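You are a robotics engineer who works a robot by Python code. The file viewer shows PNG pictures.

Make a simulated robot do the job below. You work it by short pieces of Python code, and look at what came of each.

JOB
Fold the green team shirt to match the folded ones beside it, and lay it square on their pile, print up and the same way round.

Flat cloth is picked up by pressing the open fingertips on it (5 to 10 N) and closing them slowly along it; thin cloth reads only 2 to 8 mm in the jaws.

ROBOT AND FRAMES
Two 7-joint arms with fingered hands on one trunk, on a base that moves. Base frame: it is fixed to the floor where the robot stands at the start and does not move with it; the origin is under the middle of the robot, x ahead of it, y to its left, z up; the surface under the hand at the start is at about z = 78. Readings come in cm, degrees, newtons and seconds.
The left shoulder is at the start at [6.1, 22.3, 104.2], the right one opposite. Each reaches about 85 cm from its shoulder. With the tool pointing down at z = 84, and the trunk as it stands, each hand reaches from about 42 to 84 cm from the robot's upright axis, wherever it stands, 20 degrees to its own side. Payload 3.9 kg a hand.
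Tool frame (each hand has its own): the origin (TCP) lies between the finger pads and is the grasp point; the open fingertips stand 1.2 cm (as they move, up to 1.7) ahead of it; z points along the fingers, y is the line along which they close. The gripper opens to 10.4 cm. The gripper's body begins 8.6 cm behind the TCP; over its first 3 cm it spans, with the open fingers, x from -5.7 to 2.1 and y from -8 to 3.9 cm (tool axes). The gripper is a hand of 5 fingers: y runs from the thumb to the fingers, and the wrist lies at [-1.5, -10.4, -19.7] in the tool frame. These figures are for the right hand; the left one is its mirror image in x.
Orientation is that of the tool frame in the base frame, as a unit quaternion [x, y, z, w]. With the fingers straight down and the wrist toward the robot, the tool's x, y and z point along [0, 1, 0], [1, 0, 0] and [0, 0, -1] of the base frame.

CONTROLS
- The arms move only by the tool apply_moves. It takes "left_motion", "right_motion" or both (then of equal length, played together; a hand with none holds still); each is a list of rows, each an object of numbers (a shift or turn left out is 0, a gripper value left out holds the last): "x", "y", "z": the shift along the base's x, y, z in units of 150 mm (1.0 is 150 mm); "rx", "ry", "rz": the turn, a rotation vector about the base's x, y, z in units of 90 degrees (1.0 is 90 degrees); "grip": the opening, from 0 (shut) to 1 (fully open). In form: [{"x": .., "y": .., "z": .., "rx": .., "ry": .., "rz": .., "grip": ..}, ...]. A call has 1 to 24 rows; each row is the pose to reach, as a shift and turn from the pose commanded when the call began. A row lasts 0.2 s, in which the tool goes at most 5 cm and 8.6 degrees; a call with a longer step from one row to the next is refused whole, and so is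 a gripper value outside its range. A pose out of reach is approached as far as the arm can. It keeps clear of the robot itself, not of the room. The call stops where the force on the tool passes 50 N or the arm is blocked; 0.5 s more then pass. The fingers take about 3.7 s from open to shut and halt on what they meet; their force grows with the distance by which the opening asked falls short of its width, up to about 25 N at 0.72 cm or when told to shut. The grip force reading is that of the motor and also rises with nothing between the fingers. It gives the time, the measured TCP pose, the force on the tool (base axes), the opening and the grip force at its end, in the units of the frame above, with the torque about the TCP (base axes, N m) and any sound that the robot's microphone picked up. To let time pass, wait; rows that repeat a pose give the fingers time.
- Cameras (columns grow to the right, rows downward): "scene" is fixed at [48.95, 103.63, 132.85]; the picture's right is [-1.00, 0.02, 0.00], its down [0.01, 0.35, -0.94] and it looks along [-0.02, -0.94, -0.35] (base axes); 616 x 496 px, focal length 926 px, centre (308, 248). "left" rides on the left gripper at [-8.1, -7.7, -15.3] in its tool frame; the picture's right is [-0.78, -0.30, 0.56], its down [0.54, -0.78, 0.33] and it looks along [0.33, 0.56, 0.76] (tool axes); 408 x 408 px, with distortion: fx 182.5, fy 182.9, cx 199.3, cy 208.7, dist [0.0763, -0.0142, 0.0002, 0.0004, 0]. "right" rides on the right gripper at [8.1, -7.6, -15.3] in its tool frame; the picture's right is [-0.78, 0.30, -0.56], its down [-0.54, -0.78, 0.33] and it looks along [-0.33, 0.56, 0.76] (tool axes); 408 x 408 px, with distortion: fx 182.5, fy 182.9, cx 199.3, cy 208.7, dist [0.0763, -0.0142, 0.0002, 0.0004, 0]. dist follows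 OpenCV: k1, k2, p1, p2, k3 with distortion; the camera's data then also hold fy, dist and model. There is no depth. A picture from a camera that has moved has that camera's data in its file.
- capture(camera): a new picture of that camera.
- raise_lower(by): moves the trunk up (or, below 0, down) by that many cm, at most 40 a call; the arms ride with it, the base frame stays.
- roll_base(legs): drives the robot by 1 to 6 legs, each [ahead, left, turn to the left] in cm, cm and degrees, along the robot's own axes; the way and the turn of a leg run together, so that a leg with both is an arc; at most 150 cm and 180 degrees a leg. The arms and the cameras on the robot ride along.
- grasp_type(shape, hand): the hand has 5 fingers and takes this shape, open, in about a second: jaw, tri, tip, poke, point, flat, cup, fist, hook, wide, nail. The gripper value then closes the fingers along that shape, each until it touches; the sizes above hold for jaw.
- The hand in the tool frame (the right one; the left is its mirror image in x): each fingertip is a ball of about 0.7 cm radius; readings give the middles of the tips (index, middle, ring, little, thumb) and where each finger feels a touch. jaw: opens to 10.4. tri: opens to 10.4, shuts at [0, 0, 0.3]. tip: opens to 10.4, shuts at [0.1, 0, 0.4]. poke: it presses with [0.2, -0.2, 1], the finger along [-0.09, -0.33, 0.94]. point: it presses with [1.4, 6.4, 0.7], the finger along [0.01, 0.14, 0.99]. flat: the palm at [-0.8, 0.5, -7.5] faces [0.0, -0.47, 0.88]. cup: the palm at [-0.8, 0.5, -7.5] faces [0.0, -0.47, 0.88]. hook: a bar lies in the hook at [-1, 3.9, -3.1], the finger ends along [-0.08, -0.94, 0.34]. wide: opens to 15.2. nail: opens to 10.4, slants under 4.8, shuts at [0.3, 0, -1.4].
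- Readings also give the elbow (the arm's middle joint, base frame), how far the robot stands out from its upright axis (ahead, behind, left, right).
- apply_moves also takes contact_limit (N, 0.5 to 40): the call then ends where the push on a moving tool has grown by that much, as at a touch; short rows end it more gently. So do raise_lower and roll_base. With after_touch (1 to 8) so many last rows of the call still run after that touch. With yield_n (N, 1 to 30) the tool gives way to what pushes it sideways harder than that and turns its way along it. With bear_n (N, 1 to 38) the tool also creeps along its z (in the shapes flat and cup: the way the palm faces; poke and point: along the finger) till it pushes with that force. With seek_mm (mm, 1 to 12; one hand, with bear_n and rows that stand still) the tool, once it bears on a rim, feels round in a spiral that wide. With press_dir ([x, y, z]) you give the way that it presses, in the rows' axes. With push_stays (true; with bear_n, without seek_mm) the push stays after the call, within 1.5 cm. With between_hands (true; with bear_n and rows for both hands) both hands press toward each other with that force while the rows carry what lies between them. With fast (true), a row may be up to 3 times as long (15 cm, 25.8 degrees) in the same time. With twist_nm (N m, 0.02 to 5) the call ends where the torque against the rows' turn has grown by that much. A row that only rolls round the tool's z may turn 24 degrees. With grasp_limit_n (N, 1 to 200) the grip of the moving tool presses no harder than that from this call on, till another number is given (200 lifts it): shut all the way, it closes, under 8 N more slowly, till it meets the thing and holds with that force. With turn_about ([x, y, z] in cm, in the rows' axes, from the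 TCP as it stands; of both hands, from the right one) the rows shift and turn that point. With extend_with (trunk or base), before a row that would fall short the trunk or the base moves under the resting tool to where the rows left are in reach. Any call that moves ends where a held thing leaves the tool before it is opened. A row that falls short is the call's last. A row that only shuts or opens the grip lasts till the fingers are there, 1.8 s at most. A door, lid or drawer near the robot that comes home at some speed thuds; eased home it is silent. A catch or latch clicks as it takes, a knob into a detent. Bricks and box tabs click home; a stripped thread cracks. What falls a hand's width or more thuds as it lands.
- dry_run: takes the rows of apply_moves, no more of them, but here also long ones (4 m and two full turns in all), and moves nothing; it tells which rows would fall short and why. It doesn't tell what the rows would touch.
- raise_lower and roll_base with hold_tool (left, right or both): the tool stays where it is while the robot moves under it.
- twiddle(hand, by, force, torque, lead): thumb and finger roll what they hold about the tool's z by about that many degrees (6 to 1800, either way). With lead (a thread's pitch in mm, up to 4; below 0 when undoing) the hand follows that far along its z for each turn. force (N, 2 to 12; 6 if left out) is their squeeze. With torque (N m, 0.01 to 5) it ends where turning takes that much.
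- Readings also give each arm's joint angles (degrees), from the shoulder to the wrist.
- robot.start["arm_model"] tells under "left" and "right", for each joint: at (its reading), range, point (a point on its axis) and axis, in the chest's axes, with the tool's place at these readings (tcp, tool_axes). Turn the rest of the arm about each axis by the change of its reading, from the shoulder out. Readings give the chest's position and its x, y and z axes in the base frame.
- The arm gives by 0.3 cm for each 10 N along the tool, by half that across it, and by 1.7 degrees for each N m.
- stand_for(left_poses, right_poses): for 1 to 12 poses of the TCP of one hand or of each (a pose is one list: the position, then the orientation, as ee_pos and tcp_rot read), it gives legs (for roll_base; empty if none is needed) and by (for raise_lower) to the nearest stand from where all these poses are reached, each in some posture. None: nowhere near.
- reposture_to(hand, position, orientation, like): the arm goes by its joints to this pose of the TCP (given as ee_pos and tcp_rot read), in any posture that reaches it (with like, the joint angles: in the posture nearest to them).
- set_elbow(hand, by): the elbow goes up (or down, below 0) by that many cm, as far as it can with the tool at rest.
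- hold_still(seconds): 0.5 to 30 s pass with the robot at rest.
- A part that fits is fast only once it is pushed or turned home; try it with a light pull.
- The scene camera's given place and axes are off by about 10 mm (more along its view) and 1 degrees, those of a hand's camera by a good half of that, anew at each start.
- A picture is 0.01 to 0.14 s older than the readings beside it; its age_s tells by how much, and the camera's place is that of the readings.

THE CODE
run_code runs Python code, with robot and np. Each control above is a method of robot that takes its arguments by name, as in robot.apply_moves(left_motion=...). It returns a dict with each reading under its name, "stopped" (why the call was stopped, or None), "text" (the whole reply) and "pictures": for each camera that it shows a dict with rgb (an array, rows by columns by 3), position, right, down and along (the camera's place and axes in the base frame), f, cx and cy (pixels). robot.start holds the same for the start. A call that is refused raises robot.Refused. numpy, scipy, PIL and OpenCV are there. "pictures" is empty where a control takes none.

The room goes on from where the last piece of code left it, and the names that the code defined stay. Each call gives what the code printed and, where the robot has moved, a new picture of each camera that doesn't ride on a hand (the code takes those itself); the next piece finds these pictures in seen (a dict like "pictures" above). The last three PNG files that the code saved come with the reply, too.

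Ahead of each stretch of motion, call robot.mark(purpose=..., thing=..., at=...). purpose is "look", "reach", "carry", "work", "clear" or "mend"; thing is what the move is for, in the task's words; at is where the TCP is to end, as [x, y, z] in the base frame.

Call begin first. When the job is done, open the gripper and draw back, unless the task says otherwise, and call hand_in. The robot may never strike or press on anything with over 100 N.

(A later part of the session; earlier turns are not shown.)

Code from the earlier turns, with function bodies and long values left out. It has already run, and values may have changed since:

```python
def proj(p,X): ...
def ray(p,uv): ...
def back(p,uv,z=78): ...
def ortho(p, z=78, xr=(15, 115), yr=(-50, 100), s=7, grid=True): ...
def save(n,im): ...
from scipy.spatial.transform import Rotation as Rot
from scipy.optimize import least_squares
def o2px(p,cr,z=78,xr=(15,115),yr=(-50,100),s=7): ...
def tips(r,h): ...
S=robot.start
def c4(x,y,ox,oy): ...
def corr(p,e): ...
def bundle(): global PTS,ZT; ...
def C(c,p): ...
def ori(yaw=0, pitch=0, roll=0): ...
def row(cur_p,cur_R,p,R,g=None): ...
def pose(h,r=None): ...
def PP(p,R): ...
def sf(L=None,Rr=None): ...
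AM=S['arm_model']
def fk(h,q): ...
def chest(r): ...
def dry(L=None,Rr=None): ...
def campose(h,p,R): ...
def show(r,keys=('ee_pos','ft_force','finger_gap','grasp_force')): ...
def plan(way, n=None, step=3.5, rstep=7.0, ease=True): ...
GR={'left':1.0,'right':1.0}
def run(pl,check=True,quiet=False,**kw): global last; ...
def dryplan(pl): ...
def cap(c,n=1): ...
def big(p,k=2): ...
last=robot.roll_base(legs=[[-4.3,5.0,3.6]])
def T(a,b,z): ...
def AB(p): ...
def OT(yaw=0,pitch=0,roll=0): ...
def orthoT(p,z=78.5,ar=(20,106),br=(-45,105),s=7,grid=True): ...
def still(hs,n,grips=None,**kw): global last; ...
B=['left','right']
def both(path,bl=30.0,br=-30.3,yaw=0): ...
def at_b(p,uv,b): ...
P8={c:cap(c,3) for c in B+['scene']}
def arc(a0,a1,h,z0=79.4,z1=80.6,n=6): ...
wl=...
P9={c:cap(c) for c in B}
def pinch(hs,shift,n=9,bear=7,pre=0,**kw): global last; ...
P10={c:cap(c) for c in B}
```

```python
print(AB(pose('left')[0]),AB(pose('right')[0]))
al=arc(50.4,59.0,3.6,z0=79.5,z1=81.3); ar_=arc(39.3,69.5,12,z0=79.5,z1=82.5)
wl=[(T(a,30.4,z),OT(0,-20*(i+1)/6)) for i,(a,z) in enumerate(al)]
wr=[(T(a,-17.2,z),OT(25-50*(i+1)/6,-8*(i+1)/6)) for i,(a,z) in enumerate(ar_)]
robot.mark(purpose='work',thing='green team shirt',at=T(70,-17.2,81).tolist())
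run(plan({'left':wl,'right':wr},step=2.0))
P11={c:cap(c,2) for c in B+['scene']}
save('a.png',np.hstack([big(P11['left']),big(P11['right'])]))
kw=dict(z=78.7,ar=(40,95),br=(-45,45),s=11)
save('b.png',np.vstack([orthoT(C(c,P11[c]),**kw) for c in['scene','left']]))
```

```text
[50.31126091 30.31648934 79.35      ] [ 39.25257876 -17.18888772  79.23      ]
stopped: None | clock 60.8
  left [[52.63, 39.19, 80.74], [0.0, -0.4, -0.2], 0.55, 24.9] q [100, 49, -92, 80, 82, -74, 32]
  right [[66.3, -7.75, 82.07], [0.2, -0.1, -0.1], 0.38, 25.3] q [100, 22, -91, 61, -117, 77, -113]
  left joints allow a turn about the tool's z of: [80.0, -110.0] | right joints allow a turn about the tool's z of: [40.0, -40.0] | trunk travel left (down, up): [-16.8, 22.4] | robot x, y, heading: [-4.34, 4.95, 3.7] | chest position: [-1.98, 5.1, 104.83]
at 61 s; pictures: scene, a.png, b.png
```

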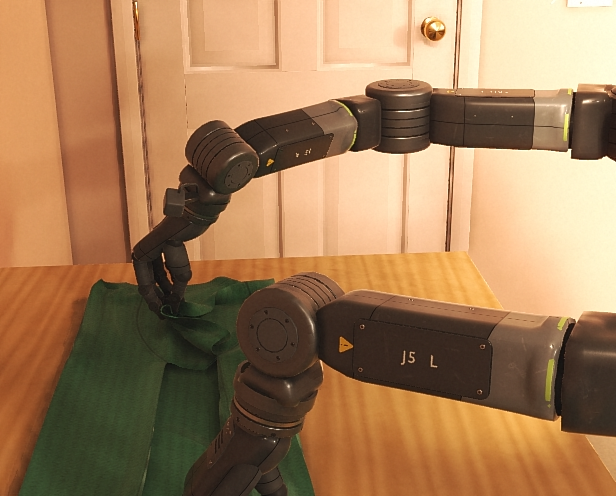

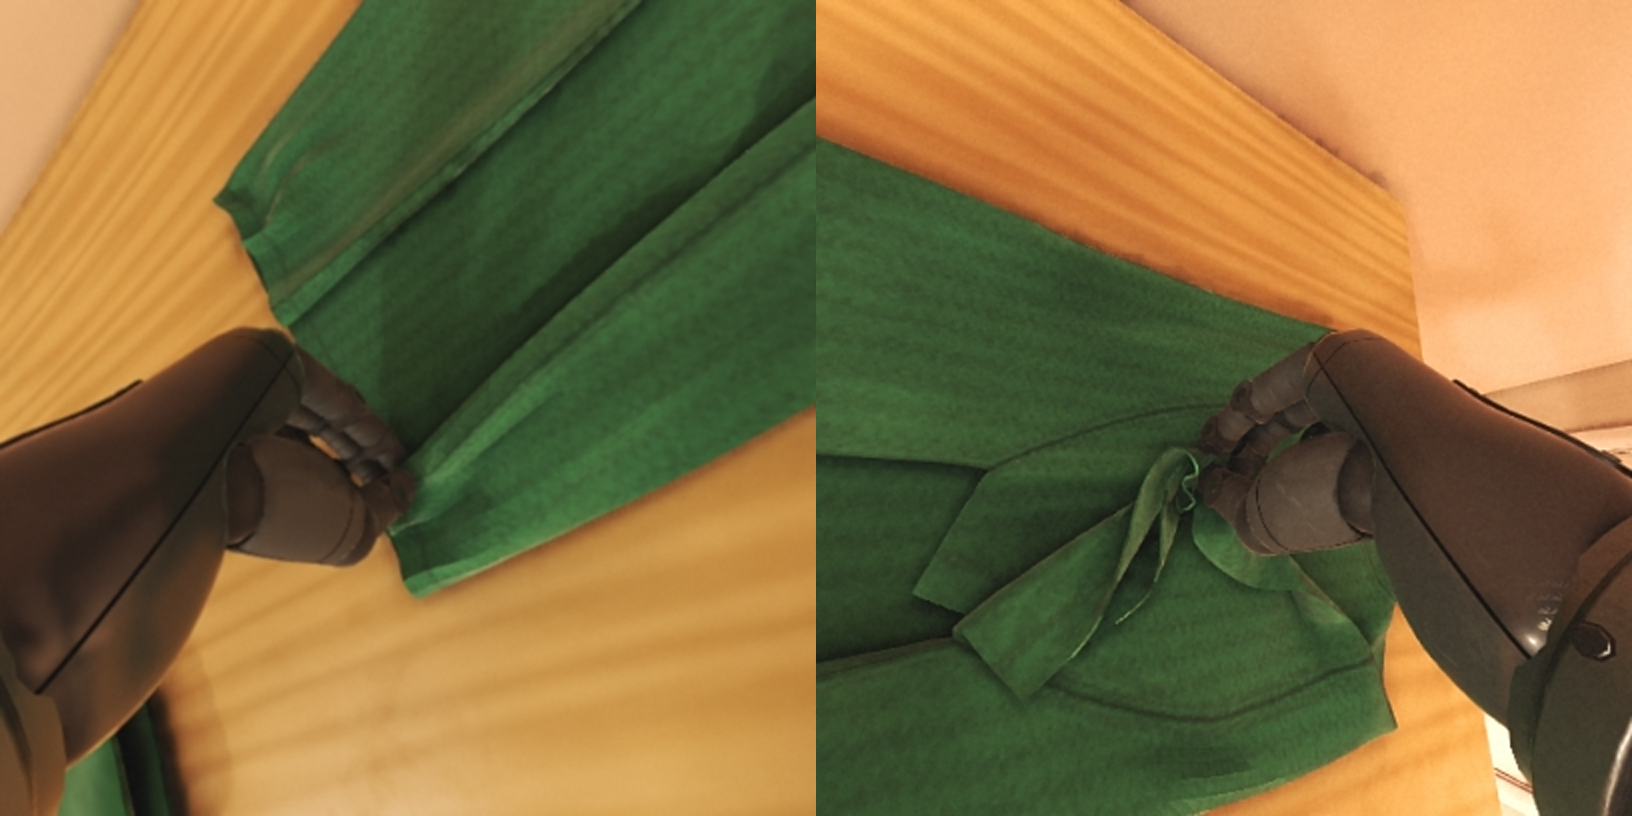

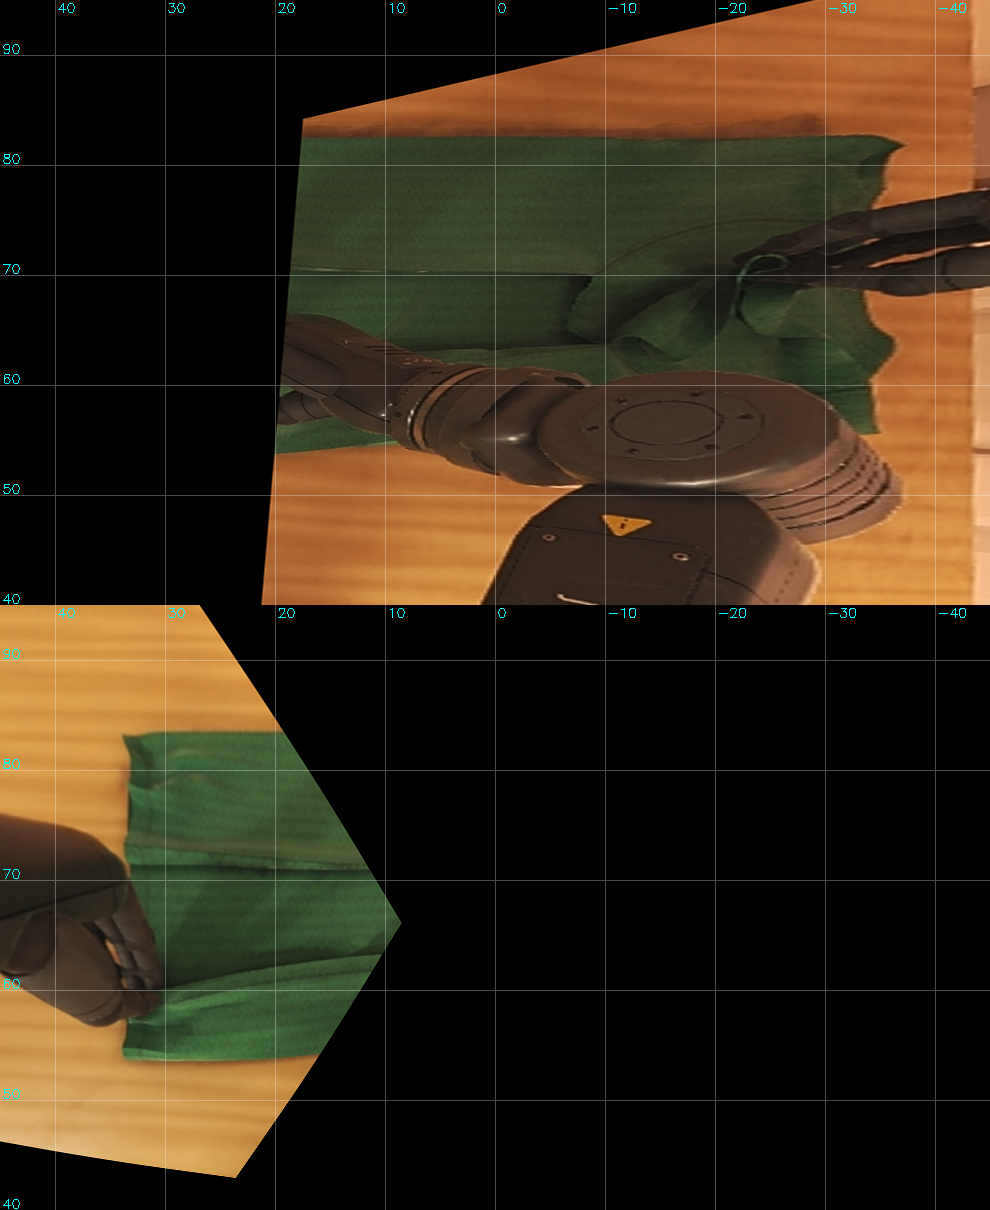

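```python
run(plan({'left':[(T(61.3,30.5,81.0),OT(0,-22)),(T(63.2,30.5,80.4),OT(0,-24))],'right':[(T(70.4,-17.2,81.7),OT(-27,-11)),(T(71.3,-17.2,81.0),OT(-29,-14))]},n=5))
P12={c:cap(c,2) for c in B+['scene']}
save('a.png',np.hstack([big(P12['left']),big(P12['right'])]))
kw=dict(z=78.7,ar=(45,90),br=(-45,45),s=11)
save('b.png',np.vstack([orthoT(C(c,P12[c]),**kw) for c in['scene','left','right']]))
```

```text
stopped: None | clock 62.1
  left [[56.79, 39.49, 80.4], [-0.1, -0.5, -0.4], 0.55, 25.0] q [100, 40, -91, 62, 85, -76, 23]
  right [[67.97, -7.57, 80.98], [0.3, -0.3, -0.2], 0.35, 24.9] q [99, 15, -89, 44, -112, 77, -120]
  left joints allow a turn about the tool's z of: [50.0, -80.0] | right joints allow a turn about the tool's z of: [20.0, -40.0] | trunk travel left (down, up): [-16.8, 22.4] | robot x, y, heading: [-4.34, 4.95, 3.7] | chest position: [-1.91, 5.09, 104.83]
at 63 s; pictures: scene, a.png, b.png
```

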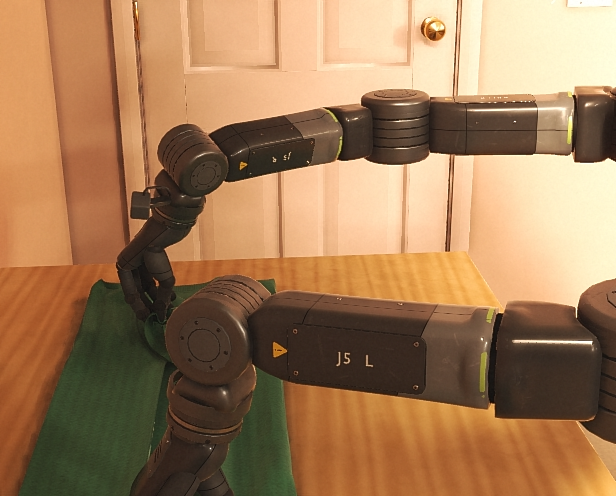

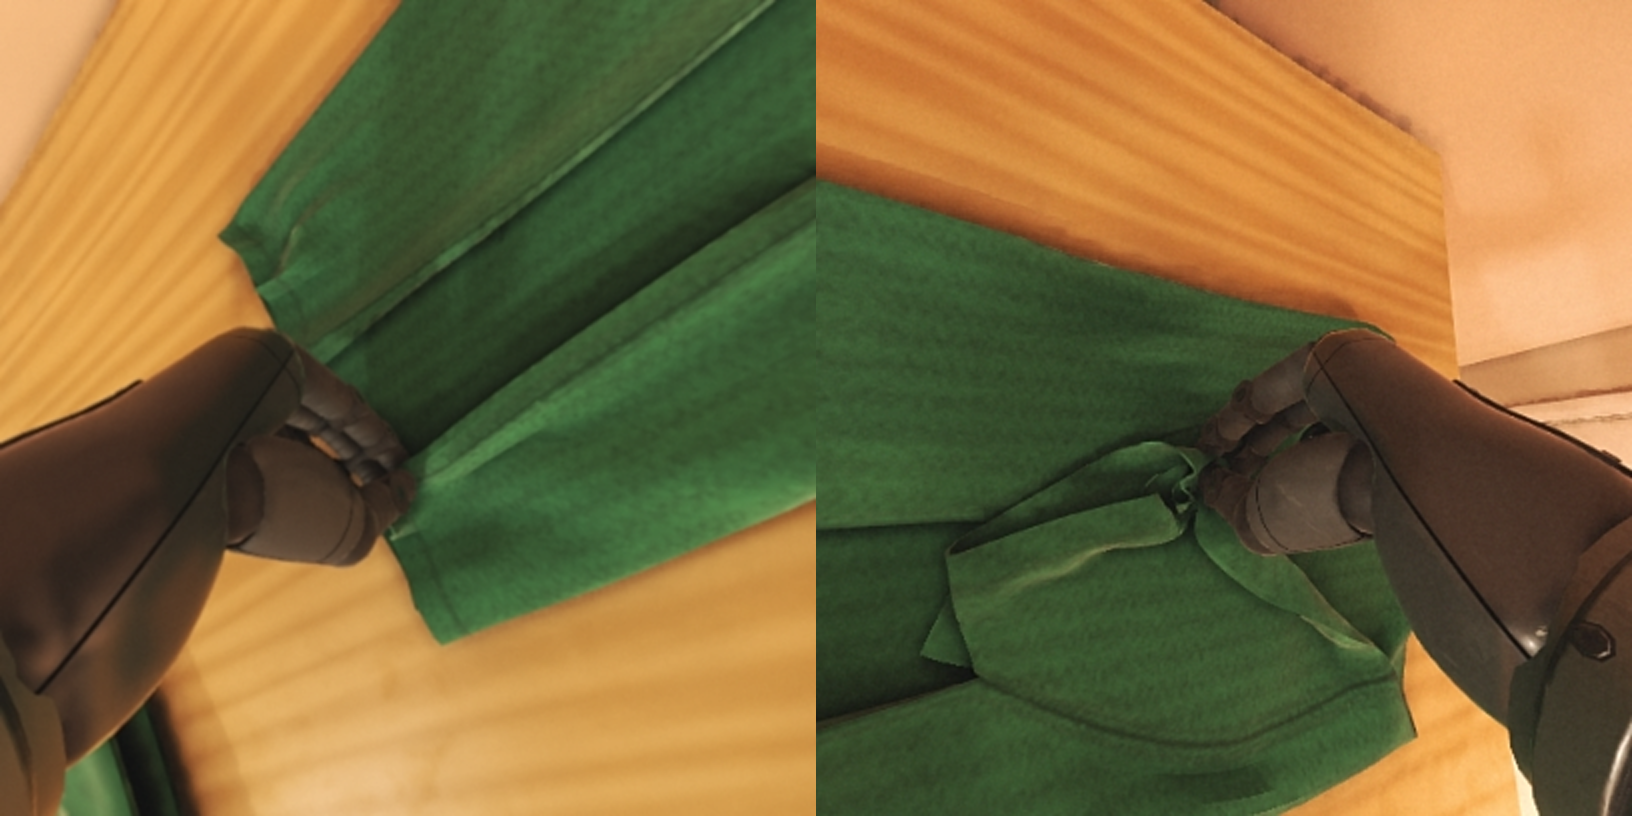

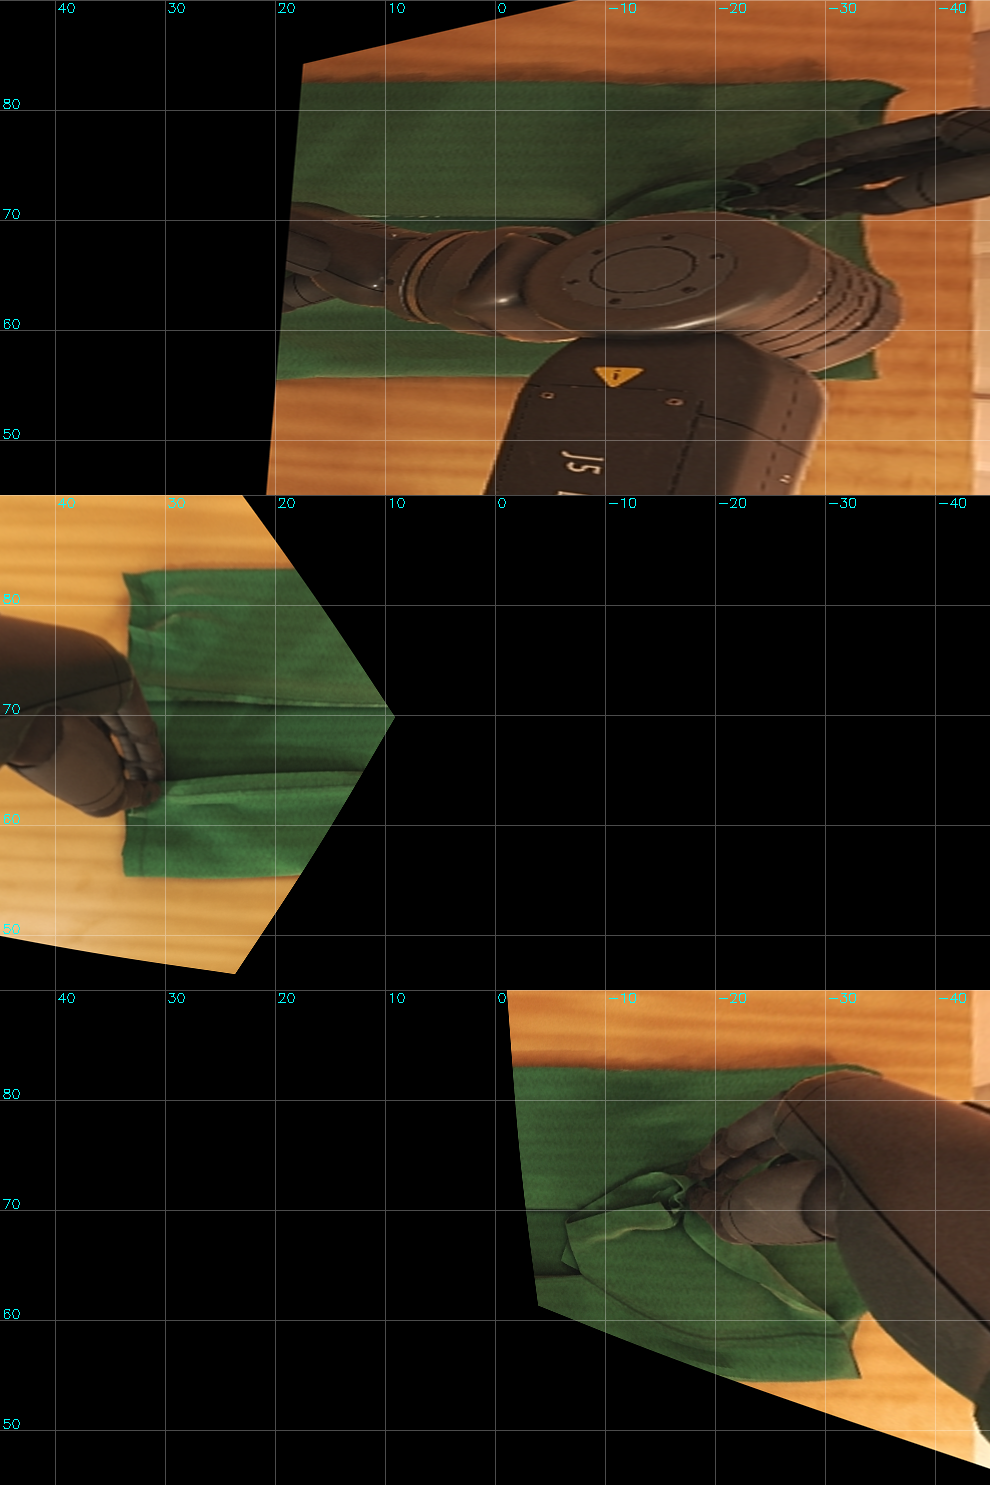

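```python
robot.mark(purpose='clear',thing='green team shirt',at=T(66,30.5,85).tolist())
G=[0,0,0.06,0.12,0.18,0.24,0.3,0.35,0.4,0.44,0.48]
dl=[0.3,0.6,0.9,1.3,1.7,2.1,2.6,3.0,3.3,3.4,3.4]; dr=[0.7,1.4,1.7,2.1,2.5,2.9,3.4,3.9,4.3,4.5,4.5]
dz=[0,0,0,0.1,0.2,0.4,0.7,1.2,2,3.2,4.6]
pl_={'left':[(T(63.2+dl[i],30.5,80.4+dz[i]),OT(0,-24+1.6*i),G[i]) for i in range(11)],
     'right':[(T(71.3+dr[i],-17.2+0.1*i,81.0+dz[i]),OT(-29,-13+1.3*i),G[i]) for i in range(11)]}
run(pl_)
P13={c:cap(c,2) for c in B+['scene']}
save('a.png',np.hstack([big(P13['left']),big(P13['right'])]))
```

```text
stopped: None | clock 65.6
  left [[60.15, 39.66, 85.0], [-0.2, -0.1, -0.3], 4.7, 0.1] q [102, 44, -90, 71, 77, -66, 30]
  right [[72.35, -6.35, 85.59], [0.5, -0.3, 0.0], 4.78, 0.1] q [102, 10, -93, 41, -120, 72, -115]
  left joints allow a turn about the tool's z of: [60.0, -90.0] | right joints allow a turn about the tool's z of: [20.0, -40.0] | trunk travel left (down, up): [-16.8, 22.4] | robot x, y, heading: [-4.34, 4.95, 3.7] | chest position: [-1.94, 5.12, 104.87]
at 66 s; pictures: scene, a.png
```

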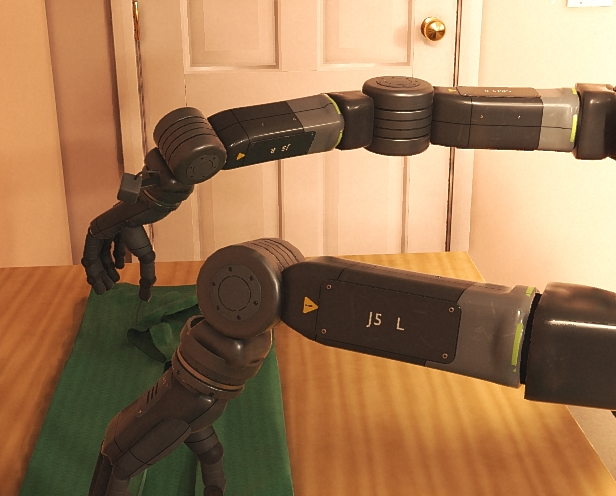

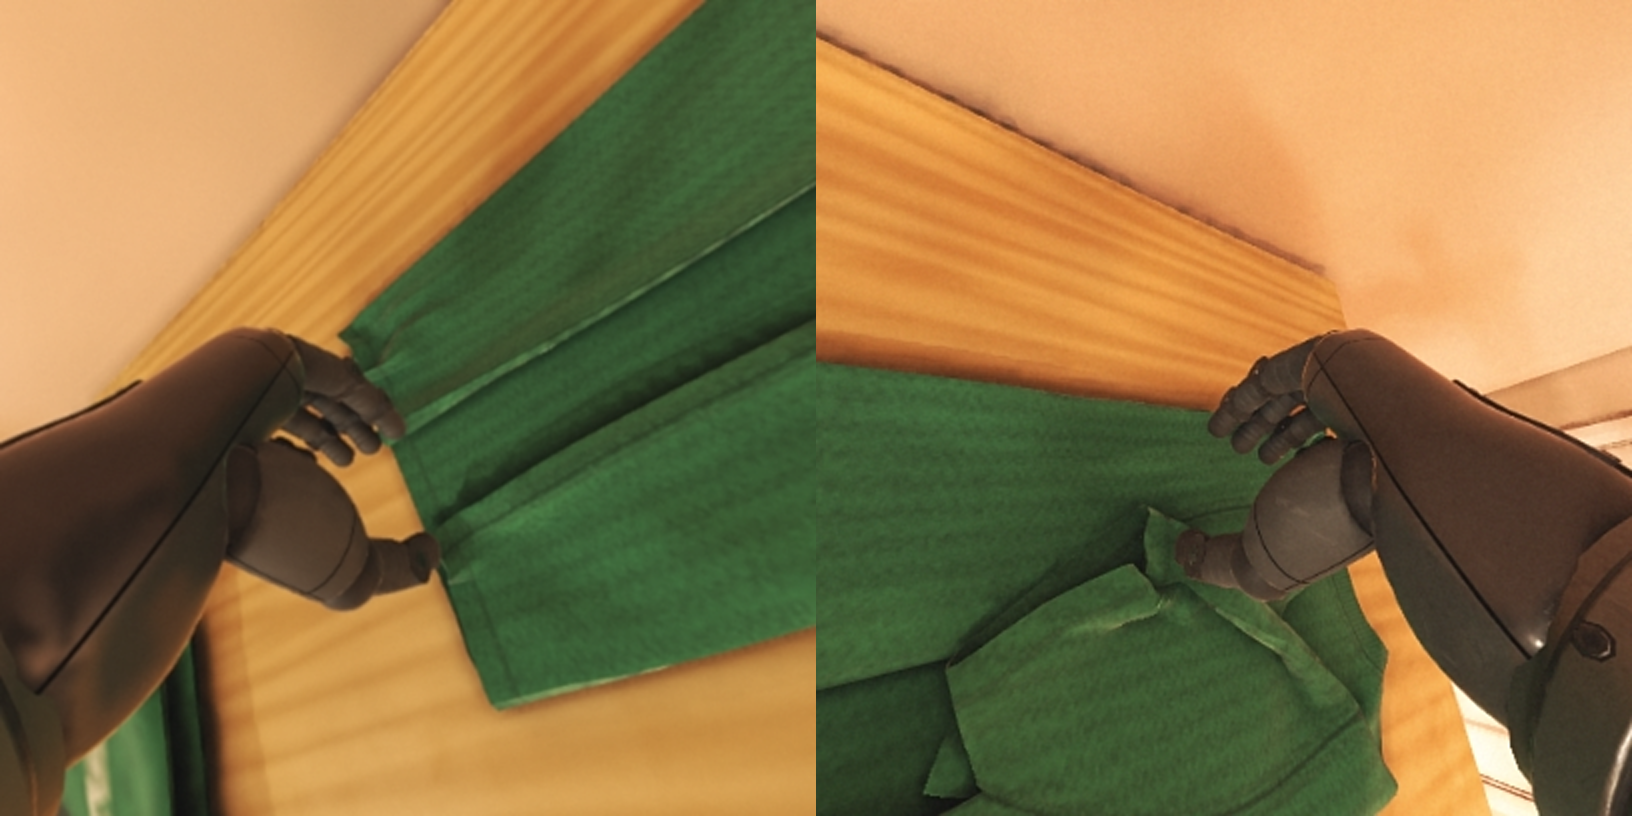

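```python
print(last['stands out'])
cp0,cR0=chest(S); cp0=cp0-np.array([0.03,-0.25,0]); Rz=Rot.from_euler('z',-0.2,degrees=True).as_matrix(); cp0=Rz@cp0; cR0=Rz@cR0
def ik(h,p,R,q0,w=0.002):
    # p,R in the robot's own frame (trunk as now)
    lo,hi=np.array(AM[h]['range']).T; pc=cR0.T@(np.array(p)-cp0); Rc=cR0.T@R.as_matrix()
    def f(q):
        P,M,_=fk(h,q); return np.r_[P-pc,np.degrees(Rot.from_matrix(M@Rc.T).as_rotvec())*0.3,(q-q0)*w]
    s=least_squares(f,np.clip(q0,lo+3,hi-3),bounds=(lo+2,hi-2),max_nfev=60)
    return s.x,np.linalg.norm(s.fun[:3]),np.linalg.norm(s.fun[3:6])/0.3
def rel(base,a,b,z,yaw,pitch=0,roll=0):
    t=np.radians(base[2]); d=np.array([a-base[0],b-base[1]])
    return np.array([d[0]*np.cos(t)+d[1]*np.sin(t),-d[0]*np.sin(t)+d[1]*np.cos(t),z]),ori(yaw-base[2],pitch,roll)
def emu(base,way,cur=(0,0,0)):
    # the table-frame poses that stand to the present base as 'way' would to 'base'
    out=[]
    for w in way:
        p,R=rel(base,*w); t=np.radians(cur[2])
        out.append((T(cur[0]+p[0]*np.cos(t)-p[1]*np.sin(t),cur[1]+p[0]*np.sin(t)+p[1]*np.cos(t),p[2]),Rot.from_euler('z',3.7+cur[2],degrees=True)*R))
    return out
print(ori(90,0,-30).apply([-1.5,-10.4,-19.7]),ori(-90,0,30).apply([1.5,-10.4,-19.7]))
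qL=np.array(last['left_joint angles']); qR=np.array(last['right_joint angles'])
b0=(4,-5.5,-3.5)
for yaw,roll in [(90,0),(90,-20),(90,-30),(70,-15),(70,-25),(60,-10),(60,-20),(45,0),(45,-10)]:
    q,e,er=ik('right',*rel(b0,79,-31,79.5,yaw,0,roll),qR); print('R far',yaw,roll,q.round(),round(e,1),round(er,1))
for yaw,roll in [(-90,0),(-90,15),(-75,0),(-60,0)]:
    q,e,er=ik('left',*rel(b0,59.5,-31,79.5,yaw,0,roll),qL); print('L near',yaw,roll,q.round(),round(e,1),round(er,1))
b2=(4,58.5,3.5)
for yaw,roll in [(90,0),(90,-15),(70,0)]:
    q,e,er=ik('right',*rel(b2,47,87,83,yaw,0,roll),qR); print('R near pile',yaw,roll,q.round(),round(e,1),round(er,1))
for yaw,roll in [(-90,0),(-90,25),(-70,15)]:
    q,e,er=ik('left',*rel(b2,66.5,87,83,yaw,0,roll),qL); print('L far pile',yaw,roll,q.round(),round(e,1),round(er,1))
```

```text
[82.0, 42.0, 50.0, 33.0]
[ -8.55096189 -10.4         17.81070045] [-8.55096189 10.4        17.81070045]
R far 90 0 [  95.   12. -145.    4. -162.  -75. -111.] 3.6 22.7
R far 90 -20 [  95.   12. -145.    5. -162.  -70. -123.] 1.3 11.1
R far 90 -30 [  94.   11. -145.    4. -162.  -68. -128.] 0.2 5.3
R far 70 -15 [  95.   12. -145.    6. -162.  -63. -106.] 0.5 12.4
R far 70 -25 [ 108.   21. -145.   42. -162.  -35. -119.] 0.4 9.0
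R far 60 -10 [  97.   13. -145.   11. -162.  -58.  -96.] 0.6 14.1
R far 60 -20 [ 116.   23. -145.   68. -104.    2. -170.] 1.9 17.6
R far 45 0 [ 110.   27. -127.   64.  -90.   21. -170.] 2.7 23.5
R far 45 -10 [ 114.   24. -137.   64.  -90.   15. -170.] 2.0 17.4
L near -90 0 [ 91. -20. -75.  28.  95. -63. -46.] 0.0 0.0
L near -90 15 [ 92. -11. -87.  53.  83. -50. -29.] 0.0 0.0
L near -75 0 [ 91. -14. -83.  44.  87. -54. -17.] 0.0 0.0
L near -60 0 [ 94. -12. -89.  52.  78. -51.  10.] 0.0 0.0
R near pile 90 0 [ 108.   -9. -103.   78.  -90.   40. -170.] 0.9 8.0
R near pile 90 -15 [ 117.  -14. -112.   80.  -91.   33. -170.] 0.1 0.5
R near pile 70 0 [  96.  -10.  -88.   76. -108.   57. -156.] 0.0 0.0
L far pile -90 0 [ 92.  27. -67.  34. 107. -93. -86.] 0.0 0.0
L far pile -90 25 [ 83.  47. -66.  72. 106. -65. -85.] 0.0 0.0
L far pile -70 15 [ 89.  47. -73.  74. 100. -61. -57.] 0.0 0.0
at 66 s; pictures: none, as the robot has not moved
```

```python
qRm=np.array([90,40,-75,65,100,-62,-60.])
for yaw,roll in [(90,-15),(90,-20),(90,-25),(90,-30),(80,-20),(75,-15),(70,-10),(60,0),(60,-10)]:
    q,e,er=ik('right',*rel(b0,79,-31,79.5,yaw,0,roll),qRm); print('R far',yaw,roll,q.round(),round(e,1),round(er,1))
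b1=(4,30,0)
for yaw,roll in [(90,-20),(90,-30),(100,-30)]:
    q,e,er=ik('right',*rel(b1,79,29,81,yaw,0,roll),qRm); print('R far end',yaw,roll,q.round(),round(e,1),round(er,1))
for yaw,roll in [(90,0),(90,-10),(80,0)]:
    q,e,er=ik('right',*rel(b2,47,87,83,yaw,0,roll),qRm); print('R near pile',yaw,roll,q.round(),round(e,1),round(er,1))
    q,e,er=ik('right',*rel(b1,59,30,80,yaw,0,roll),qRm); print('R near regrip',yaw,roll,q.round(),round(e,1),round(er,1))
for yaw,roll in [(-90,0),(-90,8),(-80,0),(-80,8)]:
    print(yaw,roll); dry(emu(b0,[(62,10,95,-40,0,0),(60,-20,92,-75,0,roll),(59.5,-31,79.5,yaw,0,roll),(59.5,-20,100,yaw,0,roll)]))
ps=C('scene',P13['scene']); save('a.png',np.vstack([orthoT(ps,z=79,ar=(50,90),br=(-45,15),s=16),orthoT(C('right',P13['right']),z=79,ar=(50,90),br=(-45,15),s=16)]))
```

```text
R far 90 -15 [  94.   11.  -74.    7.  114.  -71. -109.] 2.0 8.3
R far 90 -20 [  94.   11.  -70.    7.  111.  -70. -112.] 1.4 5.7
R far 90 -25 [  93.   11.  -67.    7.  110.  -69. -116.] 0.8 3.3
R far 90 -30 [  92.   12.  -65.    8.  110.  -68. -120.] 0.2 0.9
R far 80 -20 [  94.   11.  -69.    7.  109.  -67. -103.] 0.7 2.7
R far 75 -15 [ 94.  10. -70.   7. 108. -66. -96.] 1.0 3.9
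R far 70 -10 [ 94.  10. -71.   7. 107. -66. -88.] 1.3 5.2
R far 60 0 [ 94.  10. -71.   7. 107. -66. -74.] 1.8 7.7
R far 60 -10 [ 94.   9. -69.   7. 102. -63. -78.] 0.6 2.5
R far end 90 -20 [ 95.  -6. -72.   7. 107. -61. -93.] 0.7 2.6
R far end 90 -30 [ 91.   5. -74.  32. 100. -52. -84.] 0.0 0.0
R far end 100 -30 [  94.   -5.  -67.    8.  107.  -62. -109.] 0.1 0.3
R near pile 90 0 [ 94. -11. -84.  68.  87. -58.  -9.] 0.0 0.0
R near regrip 90 0 [ 89.  23. -80.  76. 103. -65. -43.] 0.0 0.0
R near pile 90 -10 [ 92. -10. -83.  76.  71. -59.  -3.] 0.0 0.0
R near regrip 90 -10 [ 88.  27. -80.  86.  93. -58. -39.] 0.0 0.0
R near pile 80 0 [ 92. -11. -83.  73.  76. -59.   6.] 0.0 0.0
R near regrip 80 0 [ 89.  25. -81.  82.  96. -60. -29.] 0.0 0.0
-90 0
left hand would fall short: row 4 (row 4: the arm would meet the other arm; short by 22.8 cm and 0.0 degrees; the last pose is in reach with the trunk moved by -5.0 cm; with extend_with the robot looks for a place from which the rows are in reach)
-90 8
left hand would fall short: row 4 (row 4: the arm would meet the other arm; short by 14.4 cm and 0.0 degrees; the last pose is in reach with the trunk moved by -5.0 cm; with extend_with the robot looks for a place from which the rows are in reach)
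-80 0
left hand would fall short: row 4 (row 4: the arm would meet the other arm; short by 19.2 cm and 0.0 degrees; the last pose is in reach with the trunk moved by -5.0 cm; with extend_with the robot looks for a place from which the rows are in reach)
-80 8
left hand would fall short: row 4 (row 4: the arm would meet the other arm; short by 11.0 cm and 0.0 degrees; the last pose is in reach with the trunk moved by -5.0 cm; with extend_with the robot looks for a place from which the rows are in reach)
at 66 s; pictures: scene, a.png
```

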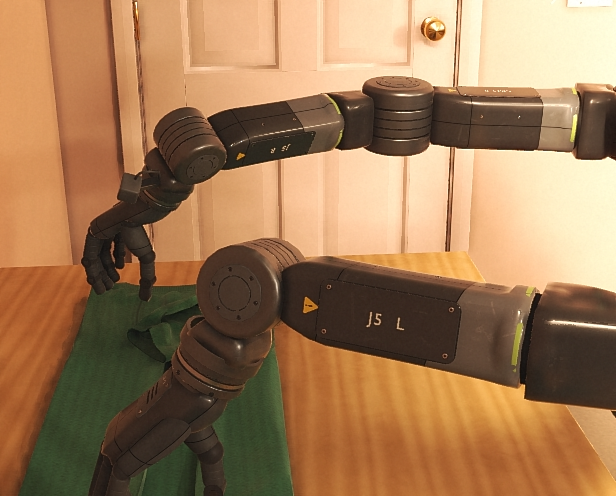

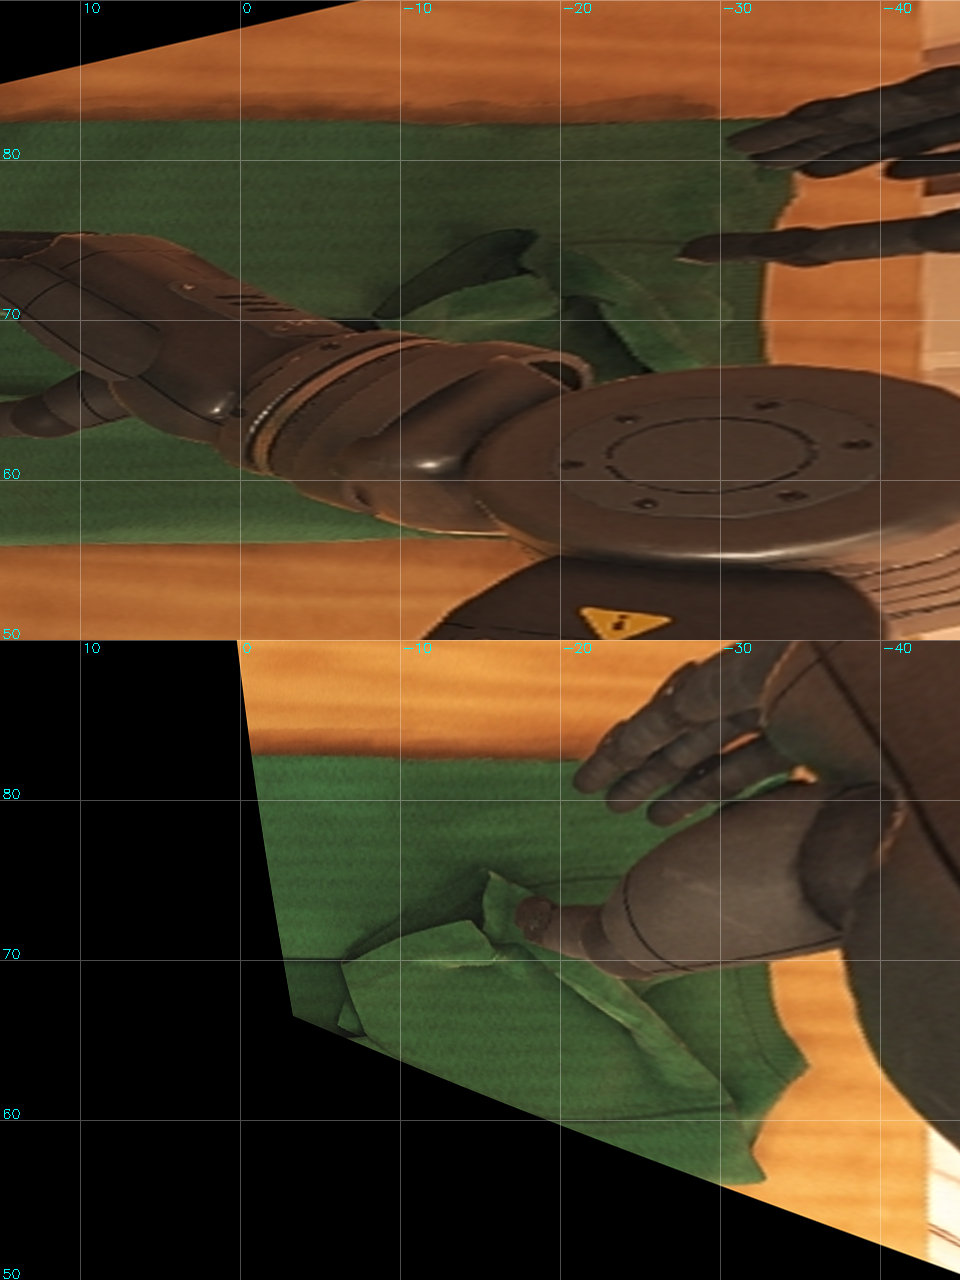

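```python
def dryq(L=None,Rr=None):
    kw={}
    if L: kw['left_motion']=[row(*pose('left'),p,R) for p,R in L]
    if Rr: kw['right_motion']=[row(*pose('right'),p,R) for p,R in Rr]
    r=robot.dry_run(**kw); return ' / '.join(l.split('; the last')[0].split('; another')[0].split('; with ext')[0] for l in r['text'].split('\n') if 'fingertips at' not in l)
bm=(4,5.5,0)
for af,yf,rf,yn,rn in [(77,90,30,80,25),(77,90,25,80,15),(77,80,25,80,20),(78,90,30,80,25),(78,80,30,70,20),(77,70,20,70,20),(77,70,20,70,30),(76,90,20,80,0),(76,80,20,80,10)]:
    L=emu(bm,[(72,42,92,-45,0,rf),(af,32,79.5,-yf,0,rf),(af-0.5,26,92,-yf,0,rf+5),(af-1,15,102,-yf,0,rf+10)])
    Rr=emu(bm,[(58,5,92,40,0,-rn),(58.5,30.5,79.5,yn,0,-rn),(58.5,25,92,yn,0,-rn-5),(58,14,102,yn,0,-rn-10)])
    print((af,yf,rf,yn,rn),dryq(L,Rr))
```

```text
(77, 90, 30, 80, 25) right hand would fall short: row 4 (row 4: joint 7 at its end (1 is at the shoulder); short by 8.1 cm and 3.0 degrees
(77, 90, 25, 80, 15) right hand would fall short: row 2, 3, 4 (row 2: joint 7 at its end (1 is at the shoulder); short by 4.8 cm and 7.0 degrees
(77, 80, 25, 80, 20) right hand would fall short: row 2, 3, 4 (row 2: joint 7 at its end (1 is at the shoulder); short by 2.2 cm and 3.0 degrees
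(78, 90, 30, 80, 25) right hand would fall short: row 4 (row 4: joint 7 at its end (1 is at the shoulder); short by 8.1 cm and 3.0 degrees
(78, 80, 30, 70, 20) every row is in reach
(77, 70, 20, 70, 20) every row is in reach
(77, 70, 20, 70, 30) every row is in reach
(76, 90, 20, 80, 0) right hand would fall short: row 2, 3, 4 (row 2: joint 7 at its end (1 is at the shoulder); short by 11.3 cm and 16.0 degrees
(76, 80, 20, 80, 10) right hand would fall short: row 2, 3, 4 (row 2: joint 7 at its end (1 is at the shoulder); short by 7.1 cm and 10.0 degrees
at 66 s; pictures: scene
```

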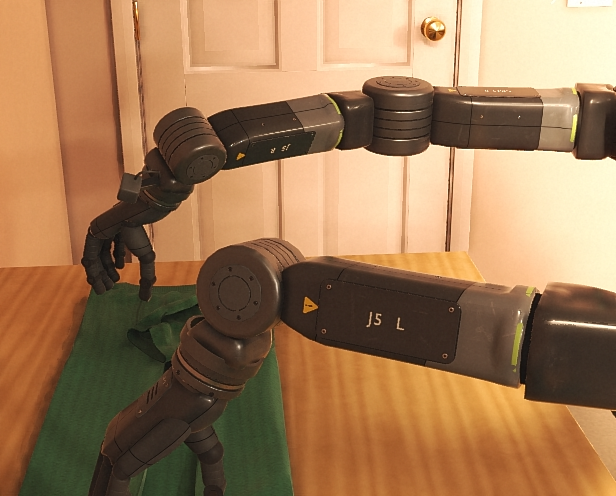

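```python
robot.mark(purpose='reach',thing='green team shirt',at=T(59,-30.5,80).tolist())
run(plan({'left':[(T(63,26,93),OT(-15,0),0.5),(T(54,8,97),OT(-50,0,8),0.55)],'right':[(T(73,-19,92),OT(-20,5),0.5),(T(68,-25,97),OT(0,12),0.6)]}))
P14={c:cap(c,3) for c in B+['scene']}
last=robot.roll_base(legs=[[4,-5.5,0]]); show(last)
def basepose():
    x,y,t=last['robot x, y, heading']; ab=AB(np.array([x,y,0])); return (ab[0],ab[1],t-3.7)
print(basepose())
kw=dict(z=79,ar=(45,90),br=(-45,40),s=12)
save('a.png',np.vstack([orthoT(C(c,P14[c]),**kw) for c in['scene','right','left']]))
q,e,er=ik('right',*rel(basepose(),73,-33,93,75,0,-28),qRm); print(q.round(),e,er)
```

```text
stopped: None | clock 68.6
  left [[49.01, 16.27, 97.08], [-0.1, 0.1, -0.2], 5.62, 0.0] q [113, 39, -84, 103, 86, -68, 15]
  right [[65.11, -15.59, 96.98], [0.2, -0.2, 0.0], 6.17, 0.1] q [111, 46, -88, 86, -116, 63, -134]
  left joints allow a turn about the tool's z of: [140.0, -180.0] | right joints allow a turn about the tool's z of: [110.0, -20.0] | trunk travel left (down, up): [-16.8, 22.4] | robot x, y, heading: [-4.34, 4.95, 3.7] | chest position: [-2.03, 4.96, 104.86]
stopped: None | clock 70.3
  left [[53.32, 11.08, 97.12], [0.0, 0.2, -0.2], 5.62, 0.0] q [113, 39, -84, 103, 86, -68, 15]
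  right [[69.39, -20.82, 97.07], [0.1, -0.1, 0.3], 6.17, 0.0] q [111, 46, -88, 87, -116, 63, -133]
  trunk travel left (down, up): [-16.7, 22.4] | robot x, y, heading: [-0.25, -0.58, 3.6] | chest position: [2.3, -0.23, 104.86]
(np.float64(3.7246112140943537), np.float64(-5.782410509799749), -0.10000000000000009)
[ 98.  44. -71.  66.  99. -63. -66.] 5.3683640726693416e-05 0.00037900853288932676
at 70 s; pictures: scene, a.png
```

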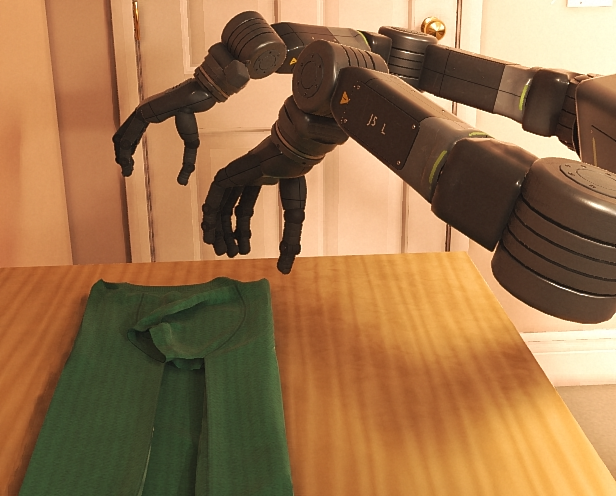

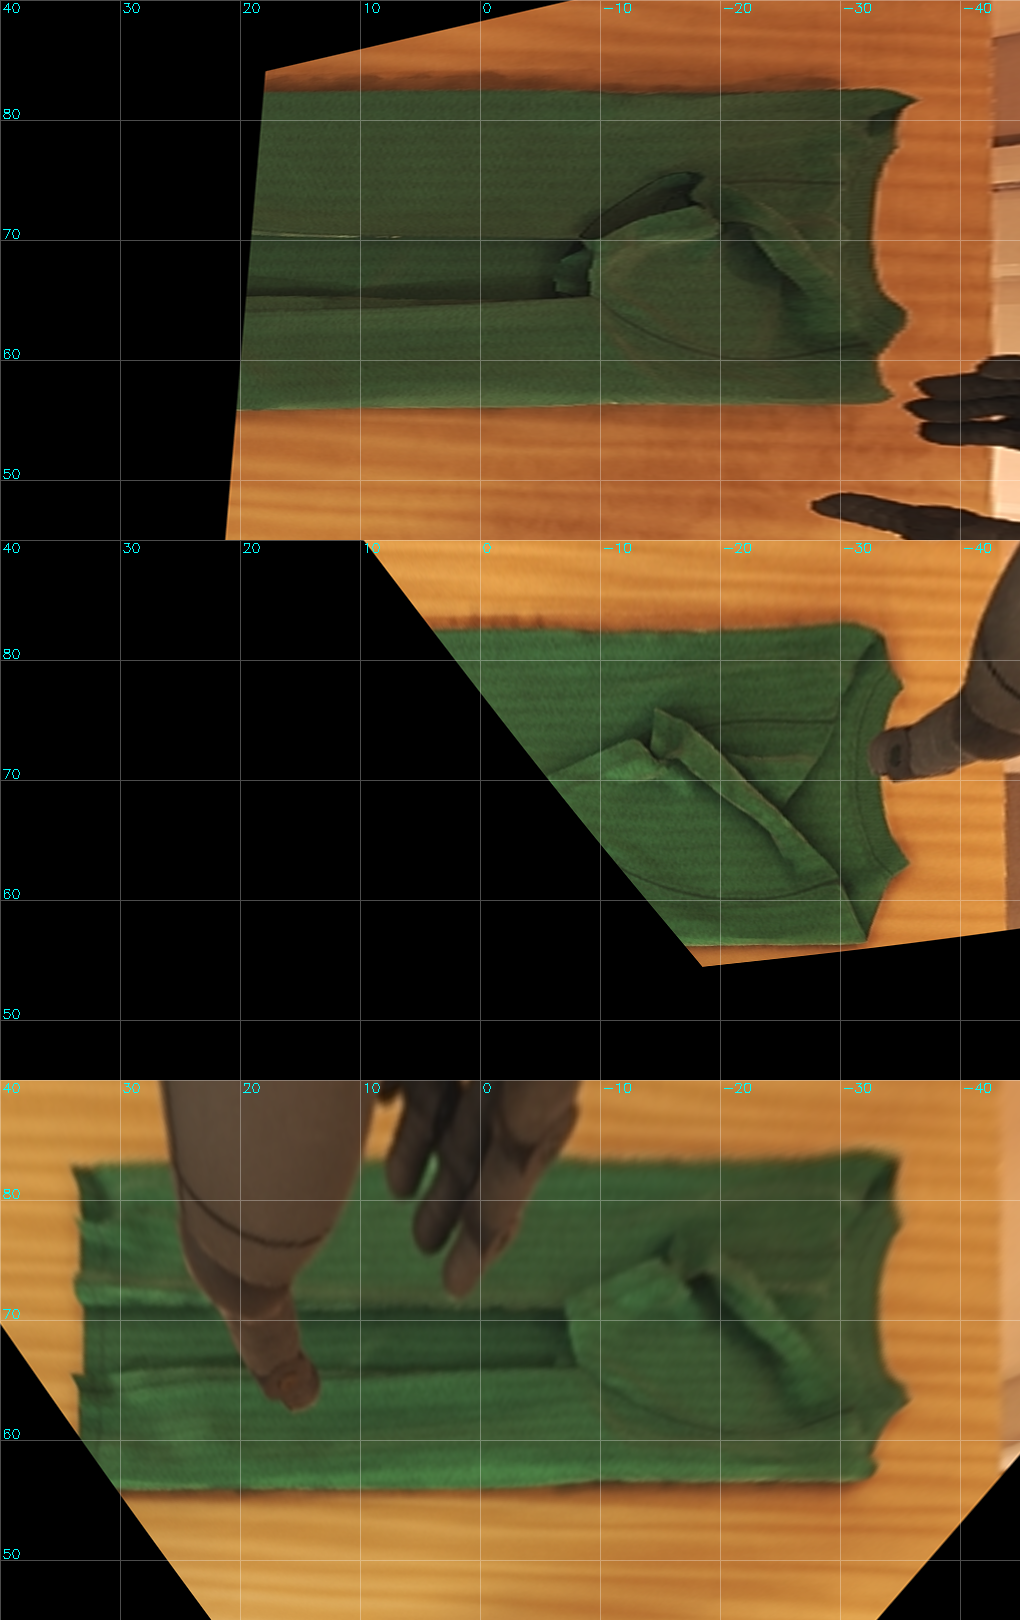

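```python
pR,RR=T(74.5,-32.8,92),OT(78,0,-28)
q,e,er=ik('right',*rel(basepose(),74.5,-32.8,92,78,0,-28),qRm); print(q.round(),e,er)
robot.mark(purpose='reach',thing='green team shirt',at=T(78,-32.4,79.5).tolist())
last=robot.reposture_to(hand='right',position=pR.tolist(),orientation=RR.as_quat().tolist(),like=q.tolist()); show(last)
def tipz(h,R,g):
    w=0.7+5.2*g; s=1 if h=='right' else -1
    t=np.array([[0.58*s,w,.38],[-1.1*s,w,.4],[-2.75*s,w+.1,0],[0,-w,.32]]); return R.apply(t).round(2)
for af,yf,pf,rf,yn,rn in [(78,85,4,-27,-88,10),(78,80,4,-25,-85,8),(78.5,80,4,-30,-85,12),(77.5,80,4,-22,-80,5)]:
    print((af,yf,rf,yn,rn),dryq([(T(58,-20,92),OT(-75,0,rn)),(T(58.7,-31.2,79.3),OT(yn,0,rn)),(T(58.7,-25,92),OT(yn,0,rn+10)),(T(58.7,-15,102),OT(yn,0,rn+15))],
       [(T(77,-32.5,85),OT(yf,pf,rf)),(T(af,-32.4,79.3),OT(yf,pf,rf)),(T(af,-26,92),OT(yf,0,rf-8)),(T(af,-16,102),OT(yf,0,rf-15))]))
print(tipz('right',ori(82,4,-27),0.52)); print(tipz('left',ori(-88,-2,10),0.45))
P15={c:cap(c,2) for c in B}
save('a.png',np.hstack([big(P15['left']),big(P15['right'])]))
```

```text
[ 97.  40. -70.  59. 101. -64. -74.] 0.00026191516582496735 0.0015045496793853334
stopped: None | clock 75.8
  left [[53.39, 11.06, 97.06], [-0.1, 0.1, -0.2], 5.62, 0.2] q [113, 39, -84, 103, 86, -68, 15]
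  right [[72.11, -23.02, 92.0], [0.1, -0.1, 0.4], 6.2, 0.0] q [98, 42, -73, 61, 103, -63, -73]
  trunk travel left (down, up): [-16.7, 22.4] | robot x, y, heading: [-0.26, -0.57, 3.6] | chest position: [2.32, -0.27, 104.96]
(78, 85, -27, -88, 10) every row is in reach
(78, 80, -25, -85, 8) every row is in reach
(78.5, 80, -30, -85, 12) every row is in reach
(77.5, 80, -22, -80, 5) every row is in reach
[[ 0.14  3.45 -0.36]
 [ 1.62  3.19  0.38]
 [ 2.9   3.03  1.49]
 [-0.33 -3.36 -0.52]]
[[-0.4  -3.04 -0.58]
 [ 1.26 -2.99 -0.31]
 [ 2.82 -3.06  0.37]
 [-0.05  3.05 -0.21]]
at 76 s; pictures: scene, a.png
```

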